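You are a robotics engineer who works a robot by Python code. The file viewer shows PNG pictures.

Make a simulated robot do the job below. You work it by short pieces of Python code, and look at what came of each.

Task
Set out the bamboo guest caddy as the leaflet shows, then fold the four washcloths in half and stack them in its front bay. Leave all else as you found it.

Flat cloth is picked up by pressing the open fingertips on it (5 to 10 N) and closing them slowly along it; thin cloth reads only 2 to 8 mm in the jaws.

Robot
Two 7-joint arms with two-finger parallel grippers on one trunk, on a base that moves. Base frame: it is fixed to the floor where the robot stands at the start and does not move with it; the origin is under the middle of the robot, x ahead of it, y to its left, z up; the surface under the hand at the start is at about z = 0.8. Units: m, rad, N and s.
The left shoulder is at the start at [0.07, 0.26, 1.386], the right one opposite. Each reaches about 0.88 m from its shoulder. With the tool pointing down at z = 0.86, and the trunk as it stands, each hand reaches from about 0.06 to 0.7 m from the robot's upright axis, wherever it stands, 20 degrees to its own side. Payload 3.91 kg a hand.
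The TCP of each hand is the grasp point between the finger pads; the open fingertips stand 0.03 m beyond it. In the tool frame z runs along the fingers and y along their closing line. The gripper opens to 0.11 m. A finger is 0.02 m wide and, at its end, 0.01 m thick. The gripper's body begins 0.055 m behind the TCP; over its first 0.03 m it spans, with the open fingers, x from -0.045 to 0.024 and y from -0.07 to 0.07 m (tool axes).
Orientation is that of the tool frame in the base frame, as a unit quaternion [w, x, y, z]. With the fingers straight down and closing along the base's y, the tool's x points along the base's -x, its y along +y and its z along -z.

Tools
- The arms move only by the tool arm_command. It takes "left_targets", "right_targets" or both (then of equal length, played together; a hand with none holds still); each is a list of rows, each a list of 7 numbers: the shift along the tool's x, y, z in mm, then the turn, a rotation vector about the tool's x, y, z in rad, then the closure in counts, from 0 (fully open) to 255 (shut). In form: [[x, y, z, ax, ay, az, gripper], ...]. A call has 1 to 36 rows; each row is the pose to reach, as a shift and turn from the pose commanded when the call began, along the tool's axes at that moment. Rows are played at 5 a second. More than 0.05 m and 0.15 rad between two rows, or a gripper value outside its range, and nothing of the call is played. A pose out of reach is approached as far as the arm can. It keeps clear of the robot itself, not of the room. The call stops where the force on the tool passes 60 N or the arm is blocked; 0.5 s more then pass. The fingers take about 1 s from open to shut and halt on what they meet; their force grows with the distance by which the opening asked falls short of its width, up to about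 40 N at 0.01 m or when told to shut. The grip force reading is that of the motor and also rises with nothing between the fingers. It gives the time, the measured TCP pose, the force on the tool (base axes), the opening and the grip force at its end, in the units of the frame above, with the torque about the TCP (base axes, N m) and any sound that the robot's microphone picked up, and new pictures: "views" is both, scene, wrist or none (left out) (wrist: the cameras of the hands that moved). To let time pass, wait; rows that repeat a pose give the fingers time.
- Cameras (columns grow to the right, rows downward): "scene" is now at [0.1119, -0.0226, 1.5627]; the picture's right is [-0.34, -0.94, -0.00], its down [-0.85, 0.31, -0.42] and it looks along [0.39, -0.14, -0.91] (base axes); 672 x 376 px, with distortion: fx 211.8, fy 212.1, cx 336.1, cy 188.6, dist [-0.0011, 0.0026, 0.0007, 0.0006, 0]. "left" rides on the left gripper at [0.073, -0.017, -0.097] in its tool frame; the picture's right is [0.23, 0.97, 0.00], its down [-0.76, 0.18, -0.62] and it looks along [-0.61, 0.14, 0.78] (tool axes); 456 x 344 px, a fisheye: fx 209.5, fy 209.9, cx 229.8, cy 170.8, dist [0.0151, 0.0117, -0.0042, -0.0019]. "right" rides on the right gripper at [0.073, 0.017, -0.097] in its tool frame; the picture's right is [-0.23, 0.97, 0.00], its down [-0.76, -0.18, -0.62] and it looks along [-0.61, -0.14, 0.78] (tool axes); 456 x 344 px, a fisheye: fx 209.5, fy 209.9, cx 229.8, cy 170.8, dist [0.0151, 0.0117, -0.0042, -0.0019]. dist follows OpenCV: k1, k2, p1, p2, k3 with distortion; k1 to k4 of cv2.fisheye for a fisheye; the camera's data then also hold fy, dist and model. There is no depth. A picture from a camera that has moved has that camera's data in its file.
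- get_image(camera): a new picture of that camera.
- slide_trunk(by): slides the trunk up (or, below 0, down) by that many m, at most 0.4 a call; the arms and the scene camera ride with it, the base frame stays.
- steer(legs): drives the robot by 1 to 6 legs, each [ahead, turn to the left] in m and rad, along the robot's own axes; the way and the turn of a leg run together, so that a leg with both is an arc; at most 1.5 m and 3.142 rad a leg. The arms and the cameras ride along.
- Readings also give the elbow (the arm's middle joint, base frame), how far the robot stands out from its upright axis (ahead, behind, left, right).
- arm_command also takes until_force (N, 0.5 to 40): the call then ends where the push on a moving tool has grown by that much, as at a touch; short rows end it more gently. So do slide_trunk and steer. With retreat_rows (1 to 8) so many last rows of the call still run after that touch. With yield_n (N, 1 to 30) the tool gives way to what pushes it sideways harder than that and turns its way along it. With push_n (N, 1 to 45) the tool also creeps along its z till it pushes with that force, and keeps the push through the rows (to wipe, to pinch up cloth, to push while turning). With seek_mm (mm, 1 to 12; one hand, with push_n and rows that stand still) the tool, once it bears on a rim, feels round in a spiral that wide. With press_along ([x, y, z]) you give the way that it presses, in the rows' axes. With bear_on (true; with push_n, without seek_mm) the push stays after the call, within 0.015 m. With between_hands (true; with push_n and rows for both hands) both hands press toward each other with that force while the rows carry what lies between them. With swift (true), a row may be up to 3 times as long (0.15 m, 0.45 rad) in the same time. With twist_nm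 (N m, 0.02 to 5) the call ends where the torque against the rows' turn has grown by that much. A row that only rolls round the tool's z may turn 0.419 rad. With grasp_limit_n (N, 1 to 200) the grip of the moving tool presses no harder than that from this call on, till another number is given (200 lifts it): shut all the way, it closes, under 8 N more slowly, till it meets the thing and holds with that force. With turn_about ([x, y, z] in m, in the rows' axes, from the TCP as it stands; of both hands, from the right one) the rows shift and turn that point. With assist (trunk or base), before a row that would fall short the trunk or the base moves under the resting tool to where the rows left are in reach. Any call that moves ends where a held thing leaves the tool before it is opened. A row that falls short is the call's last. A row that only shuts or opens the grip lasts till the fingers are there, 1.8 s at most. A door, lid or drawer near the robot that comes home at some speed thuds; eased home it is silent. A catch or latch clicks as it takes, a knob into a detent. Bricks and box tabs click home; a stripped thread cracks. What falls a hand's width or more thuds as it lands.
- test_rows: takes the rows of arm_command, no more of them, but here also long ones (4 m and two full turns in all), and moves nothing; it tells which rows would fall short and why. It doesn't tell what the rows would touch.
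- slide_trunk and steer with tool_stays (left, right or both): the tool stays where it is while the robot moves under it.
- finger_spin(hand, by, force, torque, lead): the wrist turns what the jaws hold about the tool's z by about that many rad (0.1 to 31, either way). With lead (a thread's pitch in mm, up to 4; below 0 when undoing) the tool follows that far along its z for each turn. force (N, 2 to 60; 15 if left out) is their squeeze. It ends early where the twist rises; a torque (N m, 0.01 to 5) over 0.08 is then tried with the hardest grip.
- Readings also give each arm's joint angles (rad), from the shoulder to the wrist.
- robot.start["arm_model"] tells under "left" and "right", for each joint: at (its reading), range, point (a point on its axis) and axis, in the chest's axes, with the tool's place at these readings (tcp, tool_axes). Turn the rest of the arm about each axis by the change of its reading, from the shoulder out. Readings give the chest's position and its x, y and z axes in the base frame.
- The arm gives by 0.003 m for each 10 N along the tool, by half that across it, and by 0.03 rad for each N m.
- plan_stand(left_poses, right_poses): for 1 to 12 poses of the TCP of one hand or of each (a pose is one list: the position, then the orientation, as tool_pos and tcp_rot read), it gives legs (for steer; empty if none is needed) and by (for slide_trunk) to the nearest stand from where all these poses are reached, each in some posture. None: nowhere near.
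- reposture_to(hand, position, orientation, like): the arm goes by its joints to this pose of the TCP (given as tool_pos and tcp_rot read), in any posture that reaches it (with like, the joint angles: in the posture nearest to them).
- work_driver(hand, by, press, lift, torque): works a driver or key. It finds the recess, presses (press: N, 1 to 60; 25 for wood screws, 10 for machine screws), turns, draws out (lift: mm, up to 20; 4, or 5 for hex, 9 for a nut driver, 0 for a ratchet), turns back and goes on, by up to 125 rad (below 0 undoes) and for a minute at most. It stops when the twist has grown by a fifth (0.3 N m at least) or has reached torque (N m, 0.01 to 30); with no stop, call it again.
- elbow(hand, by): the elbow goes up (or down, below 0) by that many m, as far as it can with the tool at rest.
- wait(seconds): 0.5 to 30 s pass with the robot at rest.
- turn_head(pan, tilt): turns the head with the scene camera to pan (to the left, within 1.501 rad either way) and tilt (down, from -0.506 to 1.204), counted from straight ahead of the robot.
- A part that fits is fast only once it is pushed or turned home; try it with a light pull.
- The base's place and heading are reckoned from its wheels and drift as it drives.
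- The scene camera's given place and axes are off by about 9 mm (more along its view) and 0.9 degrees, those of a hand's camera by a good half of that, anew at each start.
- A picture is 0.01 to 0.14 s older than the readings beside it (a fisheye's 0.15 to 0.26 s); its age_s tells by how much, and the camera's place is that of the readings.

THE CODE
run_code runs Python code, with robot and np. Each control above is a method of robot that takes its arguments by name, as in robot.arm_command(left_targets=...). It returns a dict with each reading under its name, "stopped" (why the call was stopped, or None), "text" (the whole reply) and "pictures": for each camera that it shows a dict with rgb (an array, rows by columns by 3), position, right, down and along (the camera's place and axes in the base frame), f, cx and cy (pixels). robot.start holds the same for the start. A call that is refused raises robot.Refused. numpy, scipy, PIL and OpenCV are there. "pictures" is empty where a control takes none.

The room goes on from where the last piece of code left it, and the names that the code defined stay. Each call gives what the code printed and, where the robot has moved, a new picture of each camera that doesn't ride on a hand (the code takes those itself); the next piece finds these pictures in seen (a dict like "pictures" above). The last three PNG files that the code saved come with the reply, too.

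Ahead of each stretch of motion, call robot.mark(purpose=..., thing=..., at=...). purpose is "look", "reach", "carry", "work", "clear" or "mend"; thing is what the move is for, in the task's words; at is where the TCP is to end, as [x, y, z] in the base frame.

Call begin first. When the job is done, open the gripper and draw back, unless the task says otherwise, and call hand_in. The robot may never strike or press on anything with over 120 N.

Request:
begin()

```text
The code runs in /workdir/runs/start0.
clock: 0.0
left_tool_pos: [0.3795, 0.0752, 0.9245]
left_tcp_rot: [0.0, 0.0, 1.0, 0.0]
left_contact_force: [0.0, 0.0, 0.0]
left_moment: [0.0, 0.0, 0.0]
left_width: 0.11
left_grasp_force: 0.0
left_joint angles: [0.059, -0.086, -0.471, 1.911, -0.117, -2.005, 0.583]
left_elbow: [0.12, 0.213, 1.013]
right_tool_pos: [0.5635, -0.3286, 1.0301]
right_tcp_rot: [-0.001, 0.0, 1.0, 0.0]
right_contact_force: [0.0, 0.0, 0.0]
right_moment: [0.0, 0.0, 0.0]
right_width: 0.11
right_grasp_force: 0.1
right_joint angles: [1.562, 0.649, -1.901, 1.468, -1.237, 0.026, 2.396]
right_elbow: [0.389, -0.465, 1.373]
trunk travel left (down, up): [-0.896, 0.044]
robot x, y, heading: [-0.0033, -0.0027, 0.002]
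stands out: [0.62, 0.28, 0.32, 0.54]
chest position: [0.0002, -0.0002, 1.3862]
chest axes: [[1.0, 0.0, -0.0002], [0.0, 1.0, 0.0002], [0.0002, -0.0002, 1.0]]
head pan, tilt: [-0.349, 1.14]
at 0 s; pictures: scene
```

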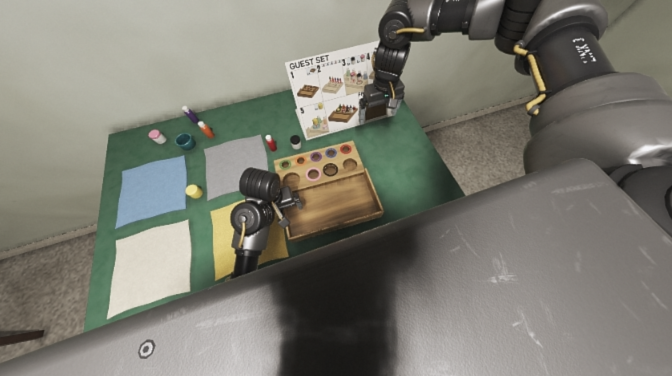

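```python
import cv2, json
from PIL import Image
print(robot.start.keys())
print({k:v for k,v in robot.start.items() if k not in ('pictures','text')})
P={}
for c in ['scene','left','right']:
    r=robot.get_image(camera=c)
    p=r['pictures'][c]
    P[c]=p
    print(c,{k:v for k,v in p.items() if k!='rgb'}, p['rgb'].shape)
    im=Image.fromarray(p['rgb'])
    im=im.resize((im.width*3,im.height*3),Image.LANCZOS) if c!='scene' else im.resize((im.width*3,im.height*3),Image.LANCZOS)
    im.save(f'{c}.png')
```

```text
dict_keys(['stopped', 'text', 'clock', 'left_tool_pos', 'left_tcp_rot', 'left_contact_force', 'left_moment', 'left_width', 'left_grasp_force', 'left_joint angles', 'left_elbow', 'right_tool_pos', 'right_tcp_rot', 'right_contact_force', 'right_moment', 'right_width', 'right_grasp_force', 'right_joint angles', 'right_elbow', 'trunk travel left (down, up)', 'robot x, y, heading', 'stands out', 'chest position', 'chest axes', 'head pan, tilt', 'pictures', 'arm_model'])
{'stopped': None, 'clock': 0.0, 'left_tool_pos': [0.3795, 0.0752, 0.9245], 'left_tcp_rot': [0.0, 0.0, 1.0, 0.0], 'left_contact_force': [0.0, 0.0, 0.0], 'left_moment': [0.0, 0.0, 0.0], 'left_width': 0.11, 'left_grasp_force': 0.0, 'left_joint angles': [0.059, -0.086, -0.471, 1.911, -0.117, -2.005, 0.583], 'left_elbow': [0.12, 0.213, 1.013], 'right_tool_pos': [0.5635, -0.3286, 1.0301], 'right_tcp_rot': [-0.001, 0.0, 1.0, 0.0], 'right_contact_force': [0.0, 0.0, 0.0], 'right_moment': [0.0, 0.0, 0.0], 'right_width': 0.11, 'right_grasp_force': 0.1, 'right_joint angles': [1.562, 0.649, -1.901, 1.468, -1.237, 0.026, 2.396], 'right_elbow': [0.389, -0.465, 1.373], 'trunk travel left (down, up)': [-0.896, 0.044], 'robot x, y, heading': [-0.0033, -0.0027, 0.002], 'stands out': [0.62, 0.28, 0.32, 0.54], 'chest position':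 [0.0002, -0.0002, 1.3862], 'chest axes': [[1.0, 0.0, -0.0002], [0.0, 1.0, 0.0002], [0.0002, -0.0002, 1.0]], 'head pan, tilt': [-0.349, 1.14], 'arm_model': {'left': {'at': [0.06004, -0.08639, -0.47106, 1.91061, -0.11746, -2.00556, 0.58311], 'range': [[-1.15192, 2.96706], [-0.40143, 2.56563], [-2.56563, 2.56563], [0.03491, 2.51327], [-1.46608, 1.46608], [-2.00713, 2.00713], [-3.00197, 3.00197]], 'point': [[0.0698, 0.188, 0.0001], [0.0698, 0.2604, 0.0], [0.0766, 0.2506, -0.1128], [0.12, 0.2136, -0.3734], [0.3204, 0.1142, -0.3043], [0.3791, 0.0756, -0.2716], [0.3791, 0.0755, -0.3266]], 'axis': [[0.0, -1.0, 0.0002], [0.9982, 0.0, 0.0602], [-0.06, 0.0865, 0.9944], [-0.4576, -0.8878, 0.0496], [-0.3522, 0.2322, 0.9067], [-0.5501, -0.8351, 0.0001], [-0.0006, 0.0005, 1.0]], 'slides': [False, False, False, False, False, False, False], 'tcp': [0.3792, 0.0755, -0.4616], 'tool_axes': [[-1.0, -0.0005, -0.0006], [-0.0005, 1.0, -0.0005], [0.0006, -0.0005, -1.0]]}, 'right': {'at': [1.56137, 0.64909, -1.90066, 1.46835, -1.23709, 0.02635, 2.39616], 'range': [[-1.15192, 2.96706], [-0.40143, 2.56563], [-2.56563, 2.56563], [0.03491, 2.51327], [-1.46608, 1.46608], [-2.00713, 2.00713], [-3.00197, 3.00197]], 'point': [[0.0698, -0.1876, 0.0001], [0.0698, -0.2599, 0.0001], [0.1602, -0.3285, -0.0007], [0.3889, -0.4653, -0.0129], [0.5619, -0.3267, -0.0883], [0.5633, -0.3281, -0.1658], [0.5633, -0.3282, -0.2208]], 'axis': [[0.0, -1.0, 0.0002], [-0.0093, -0.0002, -1.0], [0.7966, -0.6044, -0.0073], [0.2047, 0.2583, 0.9441], [0.7342, -0.6784, 0.0264], [0.6786, 0.7345, -0.0011], [-0.0007, -0.0008, -1.0]], 'slides': [False, False, False, False, False, False, False], 'tcp': [0.5632, -0.3283, -0.3558], 'tool_axes': [[-1.0, 0.0004, 0.0007], [0.0004, 1.0, -0.0008], [-0.0007, -0.0008, -1.0]]}}}
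scene {'position': array([ 0.1119, -0.0226,  1.5627]), 'right': array([-3.415e-01, -9.399e-01, -1.000e-04]), 'down': array([-0.8542,  0.3104, -0.4172]), 'along': array([ 0.3921, -0.1424, -0.9088]), 'f': 211.8, 'cx': 336.1, 'cy': 188.6, 'fy': 212.1, 'dist': array([-0.0011,  0.0026,  0.0007,  0.0006,  0.    ]), 'model': 'radial', 'age_s': 0.039} (376, 672, 3)
left {'position': array([0.3061, 0.0581, 1.0219]), 'right': array([-2.269e-01,  9.739e-01, -6.000e-04]), 'down': array([0.7602, 0.1776, 0.625 ]), 'along': array([ 0.6088,  0.1414, -0.7806]), 'f': 209.5, 'cx': 229.8, 'cy': 170.8, 'fy': 209.9, 'dist': array([ 0.0151,  0.0117, -0.0042, -0.0019]), 'model': 'fisheye', 'age_s': 0.218} (344, 456, 3)
right {'position': array([ 0.4898, -0.3114,  1.126 ]), 'right': array([ 0.2281,  0.9736, -0.    ]), 'down': array([ 0.7609, -0.1783,  0.6239]), 'along': array([ 0.6074, -0.1423, -0.7815]), 'f': 209.5, 'cx': 229.8, 'cy': 170.8, 'fy': 209.9, 'dist': array([ 0.0151,  0.0117, -0.0042, -0.0019]), 'model': 'fisheye', 'age_s': 0.224} (344, 456, 3)
at 0 s; pictures: left.png, right.png
```

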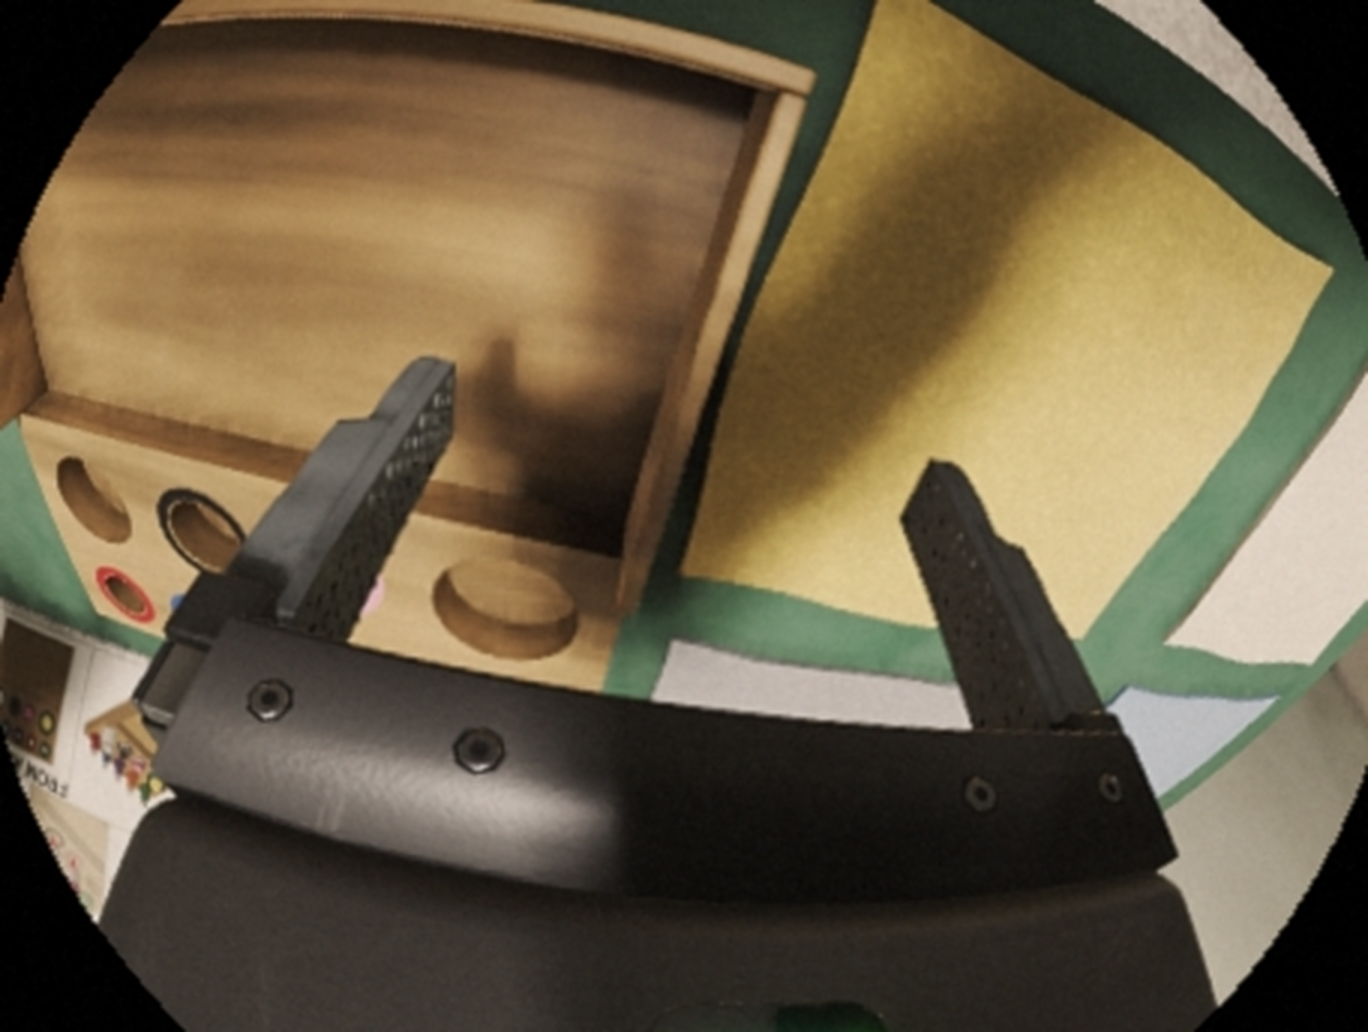

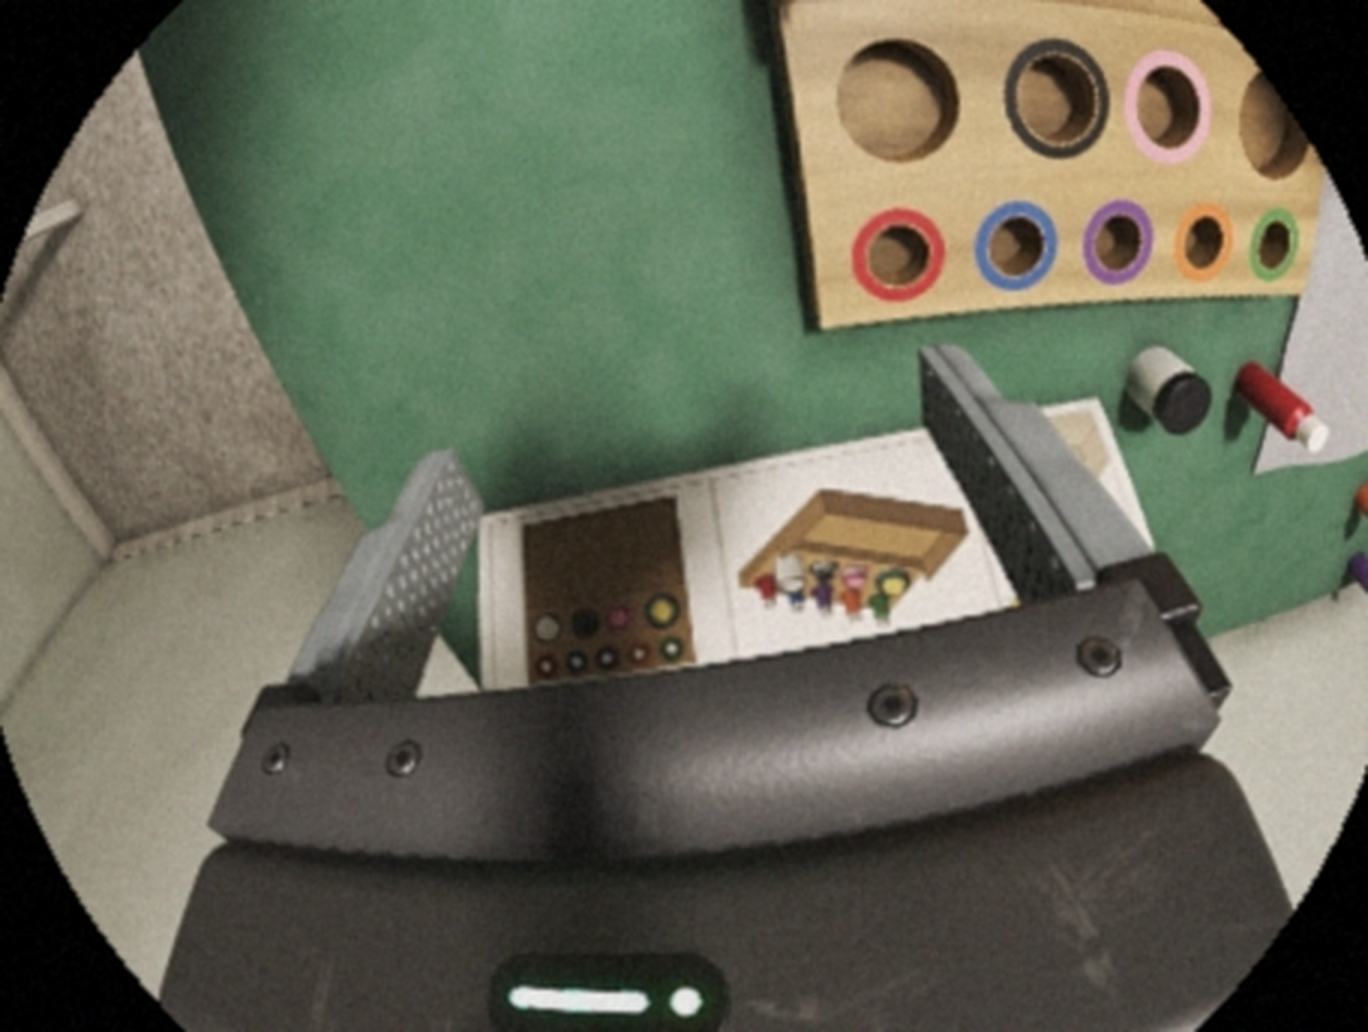

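```python
def crop(p,box,s,name,interp=Image.LANCZOS):
    rgb=p['rgb'] if isinstance(p,dict) else p
    im=Image.fromarray(rgb).crop(box)
    im=im.resize((int(im.width*s),int(im.height*s)),interp); im.save(name)
# average several scene frames
def avg(c,n=8):
    ps=[robot.get_image(camera=c)['pictures'][c] for i in range(n)]
    p=dict(ps[-1]); p['rgb']=np.mean([q['rgb'].astype(float) for q in ps],0).round().astype(np.uint8)
    return p
S0=avg('scene',10)
crop(S0,(270,30,420,150),9,'a.png')
crop(S0,(90,80,400,340),4.5,'b.png')
print(robot.get_image(camera='scene')['text'])
```

```text
taken
at 0 s; pictures: a.png, b.png
```

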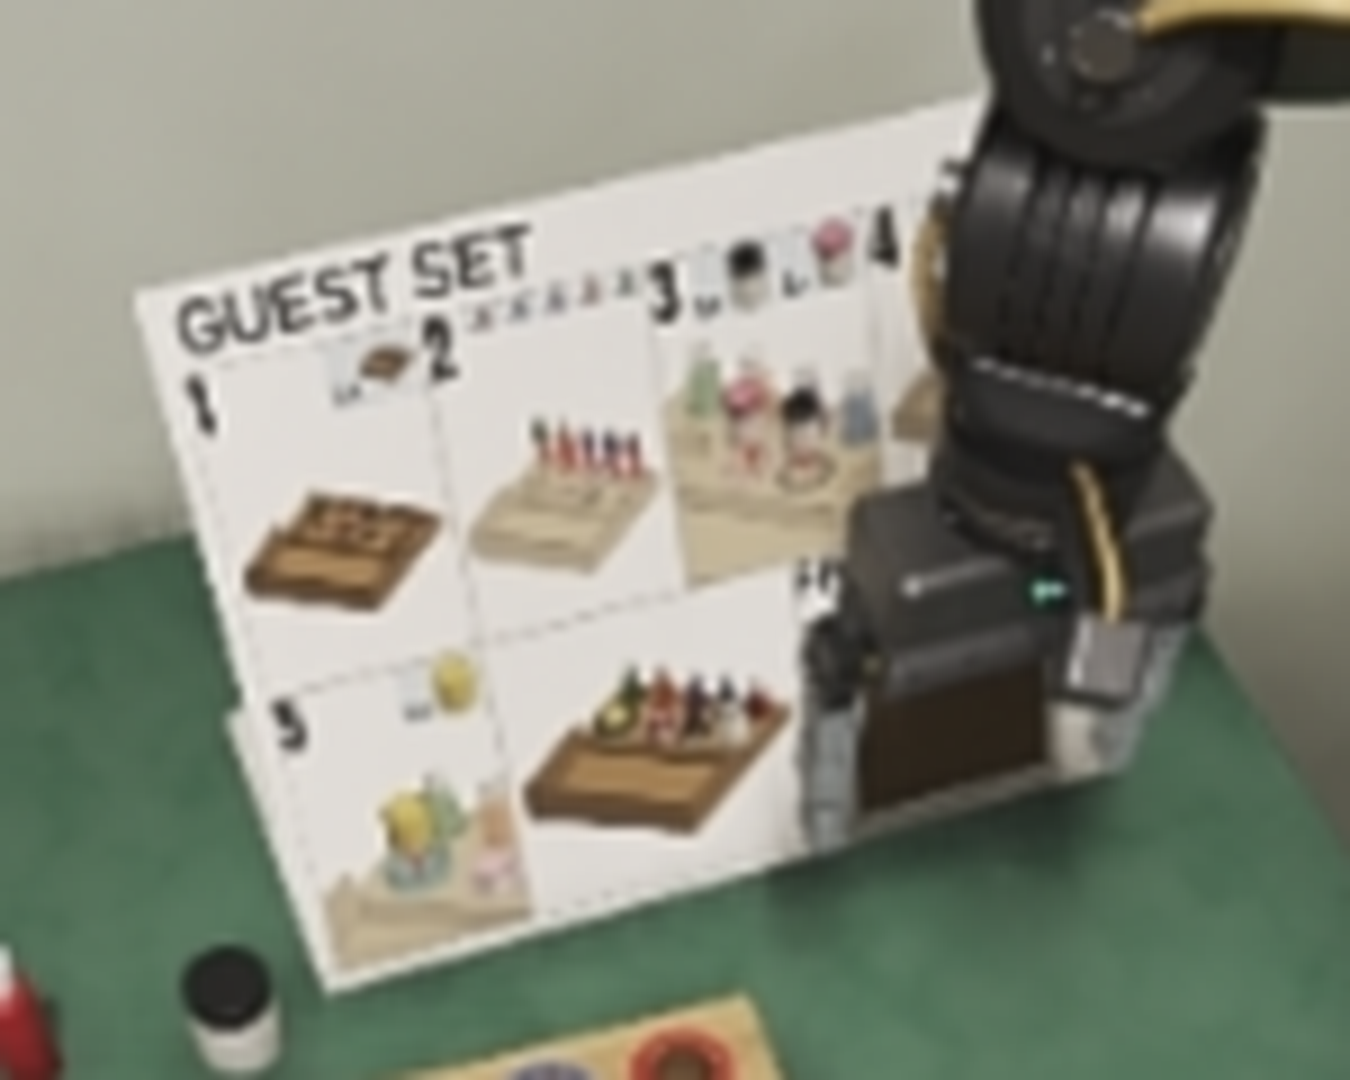

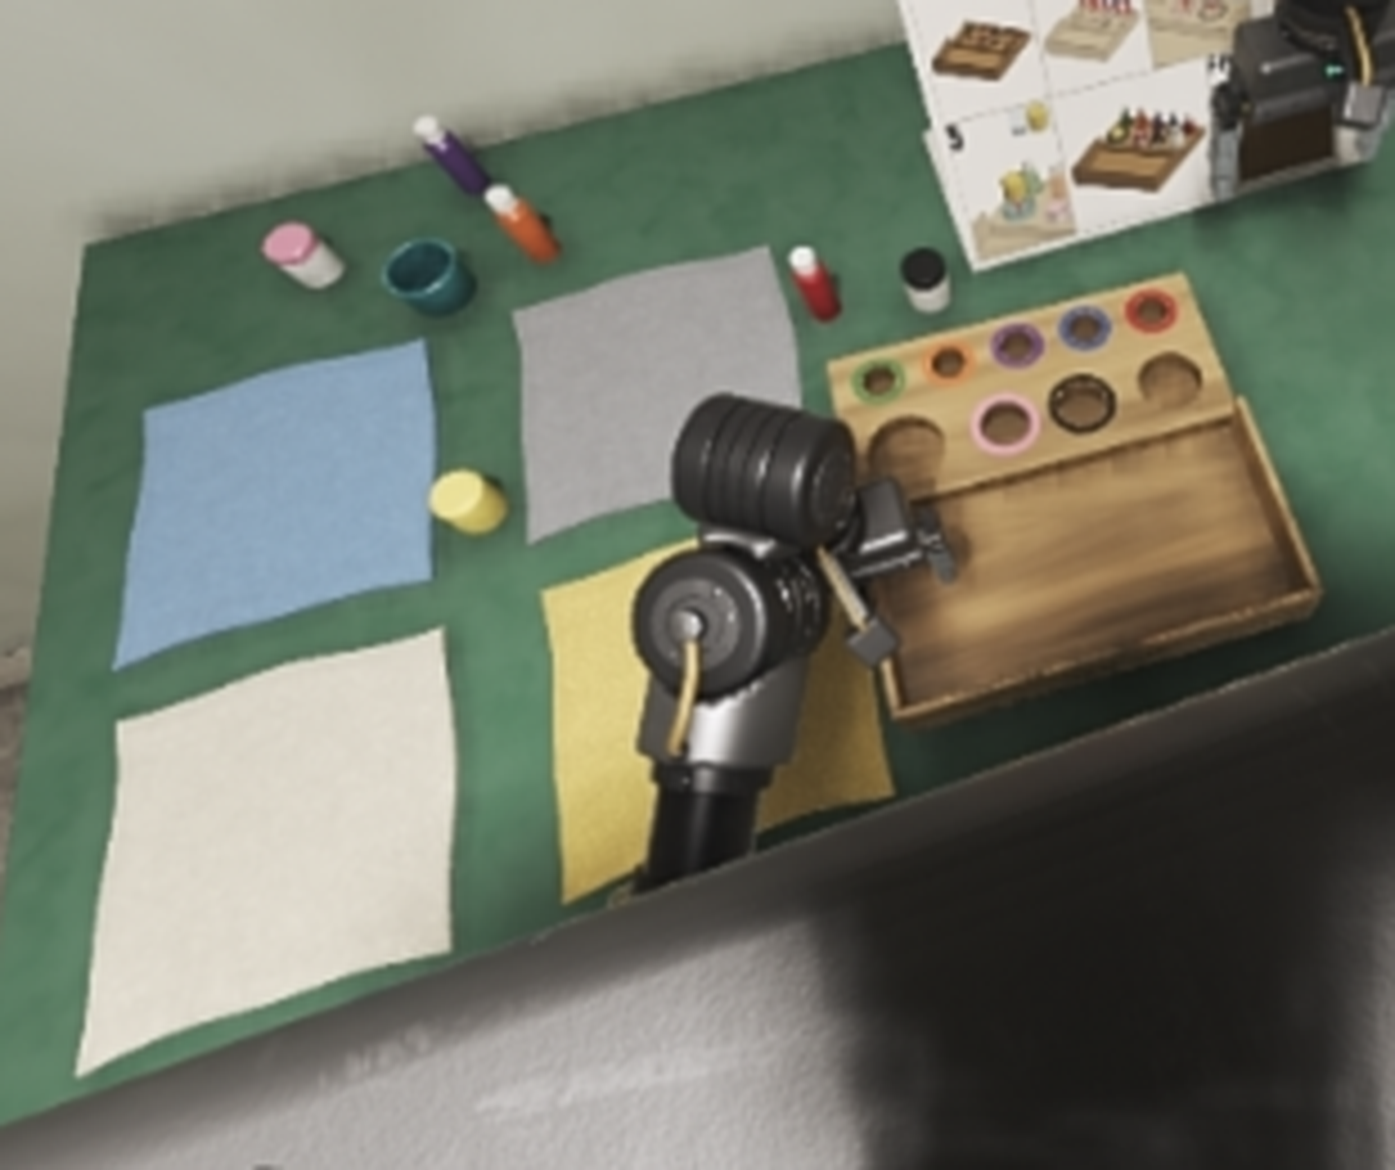

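```python
from scipy.spatial.transform import Rotation as Rot
def ray(p,uv):
    uv=np.array(uv,float).reshape(-1,1,2)
    K=np.array([[p['f'],0,p['cx']],[0,p['fy'],p['cy']],[0,0,1]])
    if p['model']=='fisheye':
        x=(uv[:,0,0]-p['cx'])/p['f']; y=(uv[:,0,1]-p['cy'])/p['fy']
        td=np.hypot(x,y); th=td.copy(); k=p['dist']
        for i in range(20):
            f=th*(1+k[0]*th**2+k[1]*th**4+k[2]*th**6+k[3]*th**8)-td
            df=1+3*k[0]*th**2+5*k[1]*th**4+7*k[2]*th**6+9*k[3]*th**8
            th-=f/df
        s=np.sin(th)/np.maximum(td,1e-9)
        d=np.stack([x*s,y*s,np.cos(th)],1)
    else:
        n=cv2.undistortPoints(uv,K,np.array(p['dist'],float)).reshape(-1,2)
        d=np.c_[n,np.ones(len(n))]
    M=np.array([p['right'],p['down'],p['along']])
    d=d@M
    return d/np.linalg.norm(d,axis=1,keepdims=True)
def unproj(p,uv,z):
    d=ray(p,uv); o=np.array(p['position'])
    t=(z-o[2])/d[:,2]
    r=o+d*t[:,None]
    return r[0] if np.ndim(uv)==1 else r
def proj(p,X):
    X=np.array(X,float); one=X.ndim==1; X=X.reshape(-1,3)
    M=np.array([p['right'],p['down'],p['along']])
    c=(X-np.array(p['position']))@M.T
    k=p['dist']
    if p['model']=='fisheye':
        r=np.hypot(c[:,0],c[:,1]); th=np.arctan2(r,c[:,2])
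        td=th*(1+k[0]*th**2+k[1]*th**4+k[2]*th**6+k[3]*th**8)
        s=td/np.maximum(r,1e-9); x=c[:,0]*s;y=c[:,1]*s
    else:
        x0=c[:,0]/c[:,2];y0=c[:,1]/c[:,2];r2=x0**2+y0**2
        f=1+k[0]*r2+k[1]*r2**2+k[4]*r2**3
        x=x0*f+2*k[2]*x0*y0+k[3]*(r2+2*x0**2); y=y0*f+k[2]*(r2+2*y0**2)+2*k[3]*x0*y0
    uv=np.stack([x*p['f']+p['cx'],y*p['fy']+p['cy']],1)
    return uv[0] if one else uv
def ortho(p,xr,yr,z,res=0.001,name=None,grid=0.05):
    xs=np.arange(xr[1],xr[0],-res); ys=np.arange(yr[1],yr[0],-res)
    X,Y=np.meshgrid(xs,ys,indexing='ij')
    uv=proj(p,np.stack([X.ravel(),Y.ravel(),np.full(X.size,z)],1)).astype(np.float32)
    im=cv2.remap(p['rgb'],uv[:,0].reshape(X.shape),uv[:,1].reshape(X.shape),cv2.INTER_CUBIC)
    if grid:
        im=im.copy()
        for gx in np.arange(np.ceil(xr[0]/grid)*grid,xr[1],grid):
            r=int(round((xr[1]-gx)/res))
            cv2.putText(im,f'{gx:.2f}',(2,r-2),0,0.4,(255,255,0),1)
            for gy in np.arange(np.ceil(yr[0]/grid)*grid,yr[1],grid):
                c=int(round((yr[1]-gy)/res))
                cv2.drawMarker(im,(c,r),(255,0,255),cv2.MARKER_CROSS,7,1)
        for gy in np.arange(np.ceil(yr[0]/grid)*grid,yr[1],grid):
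            c=int(round((yr[1]-gy)/res)); cv2.putText(im,f'{gy:.2f}',(c-14,12),0,0.4,(255,255,0),1)
    if name: Image.fromarray(im).save(name)
    return im
ortho(S0,(0.1,0.95),(-0.65,0.75),0.8,0.001,'a.png')
R0=avg('right',10); L0=avg('left',10)
crop(R0,(140,110,400,250),5,'b.png')
crop(S0,(330,0,672,250),4,'c.png')
```

```text
at 0 s; pictures: a.png, b.png, c.png
```

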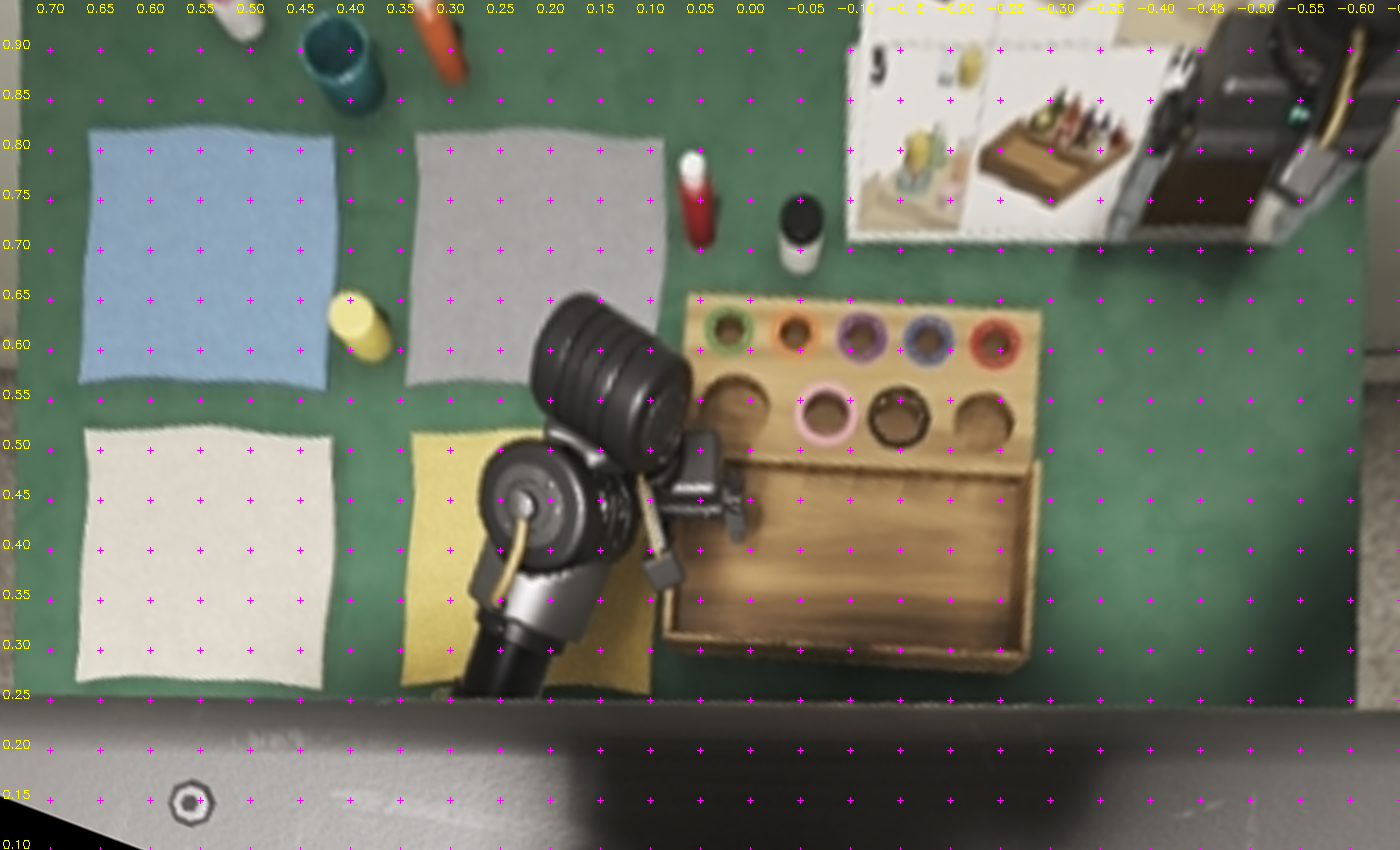

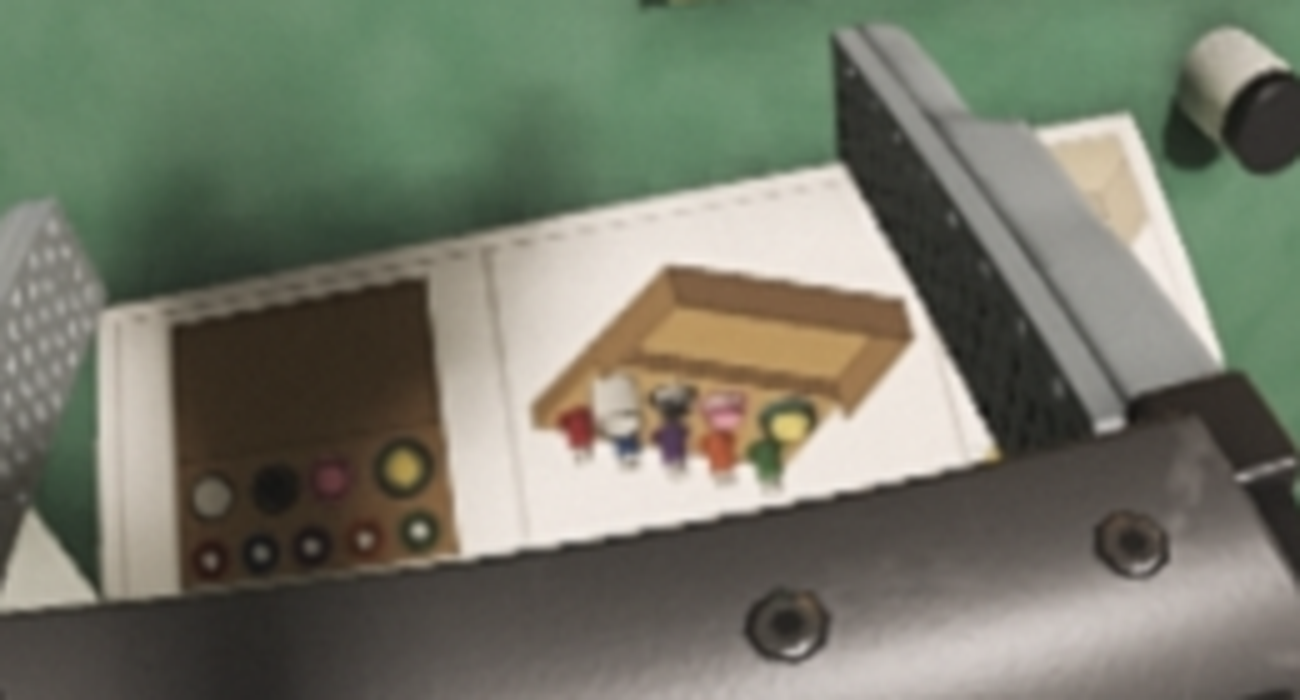

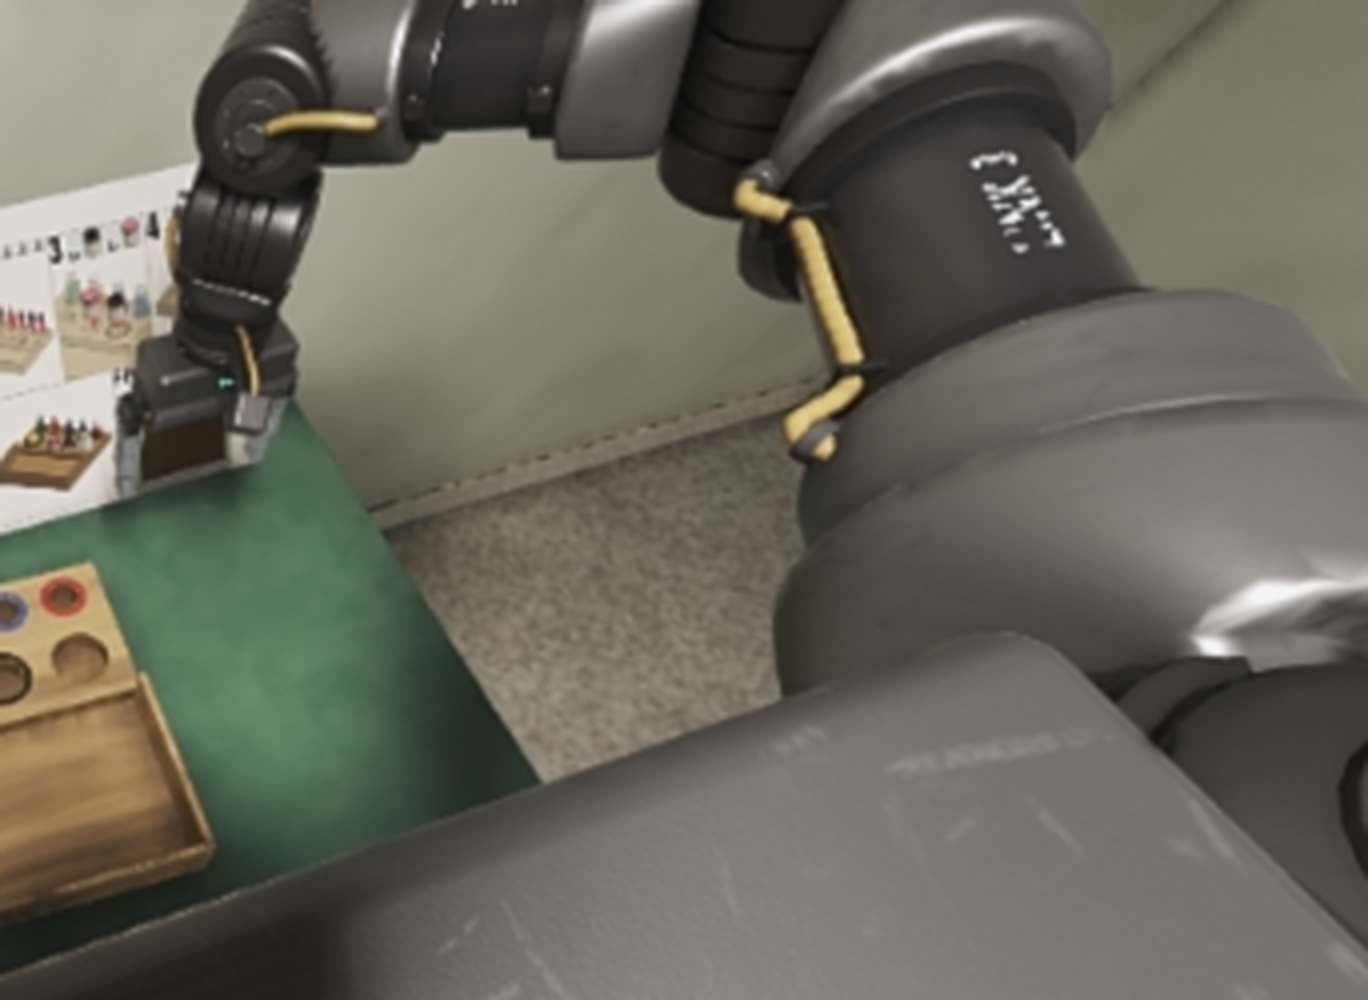

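```python
robot.mark(purpose='look',thing='the parts of the guest set',at=[0.3795,0.0752,0.9245])
r=robot.turn_head(pan=0.55,tilt=0.75)
print(r['text'])
S1=avg('scene',6)
crop(S1,(0,0,672,376),2.5,'a.png')
```

```text
clock: 1.6
left_tool_pos: [0.3795, 0.0752, 0.9245]
left_tcp_rot: [0.0, 0.0, 1.0, 0.0]
left_contact_force: [0.0, 0.0, 0.0]
left_moment: [0.0, 0.01, 0.0]
left_width: 0.11
left_grasp_force: 0.1
left_joint angles: [0.059, -0.086, -0.471, 1.911, -0.117, -2.005, 0.583]
left_elbow: [0.12, 0.214, 1.013]
right_tool_pos: [0.5635, -0.3286, 1.0301]
right_tcp_rot: [-0.001, 0.0, 1.0, 0.0]
right_contact_force: [-0.1, 0.1, 0.0]
right_moment: [-0.01, -0.01, 0.0]
right_width: 0.11
right_grasp_force: 0.0
right_joint angles: [1.562, 0.649, -1.901, 1.468, -1.237, 0.026, 2.396]
right_elbow: [0.389, -0.465, 1.373]
trunk travel left (down, up): [-0.896, 0.044]
robot x, y, heading: [-0.0033, -0.0027, 0.002]
stands out: [0.62, 0.28, 0.32, 0.54]
chest position: [0.0002, -0.0002, 1.3862]
chest axes: [[1.0, 0.0, -0.0002], [0.0, 1.0, 0.0001], [0.0002, -0.0001, 1.0]]
head pan, tilt: [0.55, 0.75]
at 2 s; pictures: scene, a.png
```

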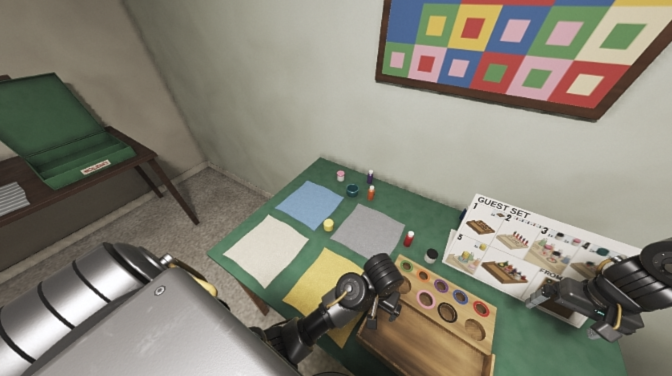

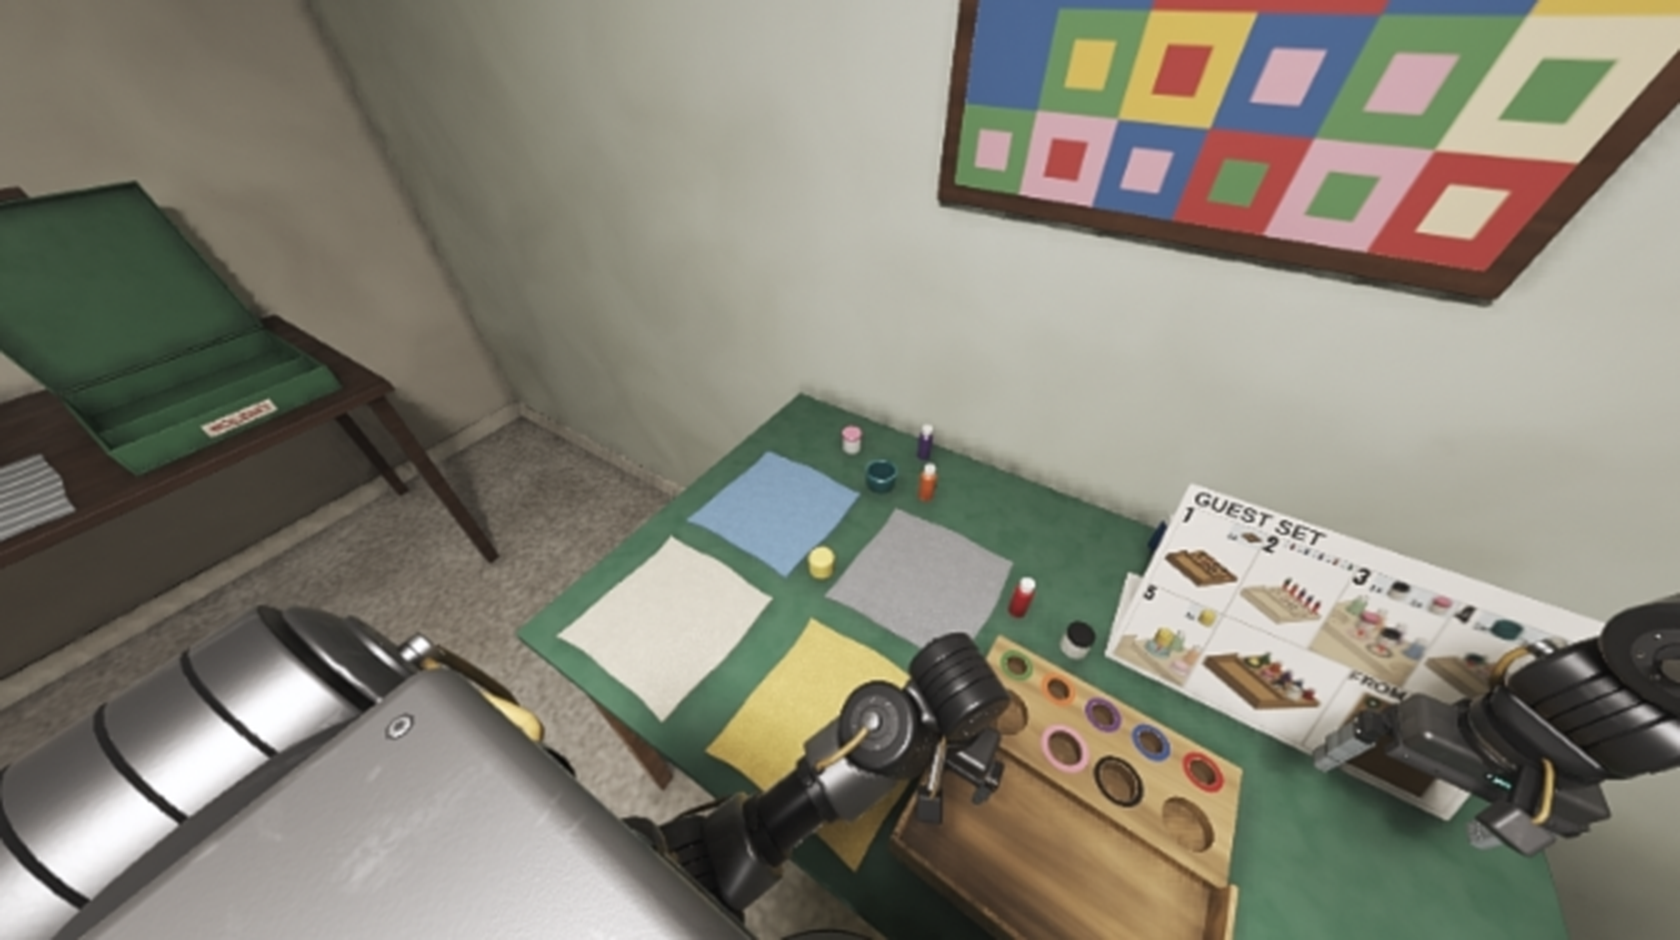

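```python
print({k:v for k,v in S1.items() if k!='rgb'})
crop(S1,(430,180,660,340),6,'a.png')
crop(S1,(300,140,490,280),7,'b.png')
ortho(S1,(0.1,1.15),(-0.65,0.75),0.8,0.001,'c.png');
```

```text
{'position': array([0.1288, 0.048 , 1.5939]), 'right': array([ 5.226e-01, -8.526e-01, -2.000e-04]), 'down': array([-0.5819, -0.3565, -0.731 ]), 'along': array([ 0.6232,  0.3821, -0.6824]), 'f': 211.8, 'cx': 336.1, 'cy': 188.6, 'fy': 212.1, 'dist': array([-0.0011,  0.0026,  0.0007,  0.0006,  0.    ]), 'model': 'radial', 'age_s': 0.044}
at 2 s; pictures: a.png, b.png, c.png
```

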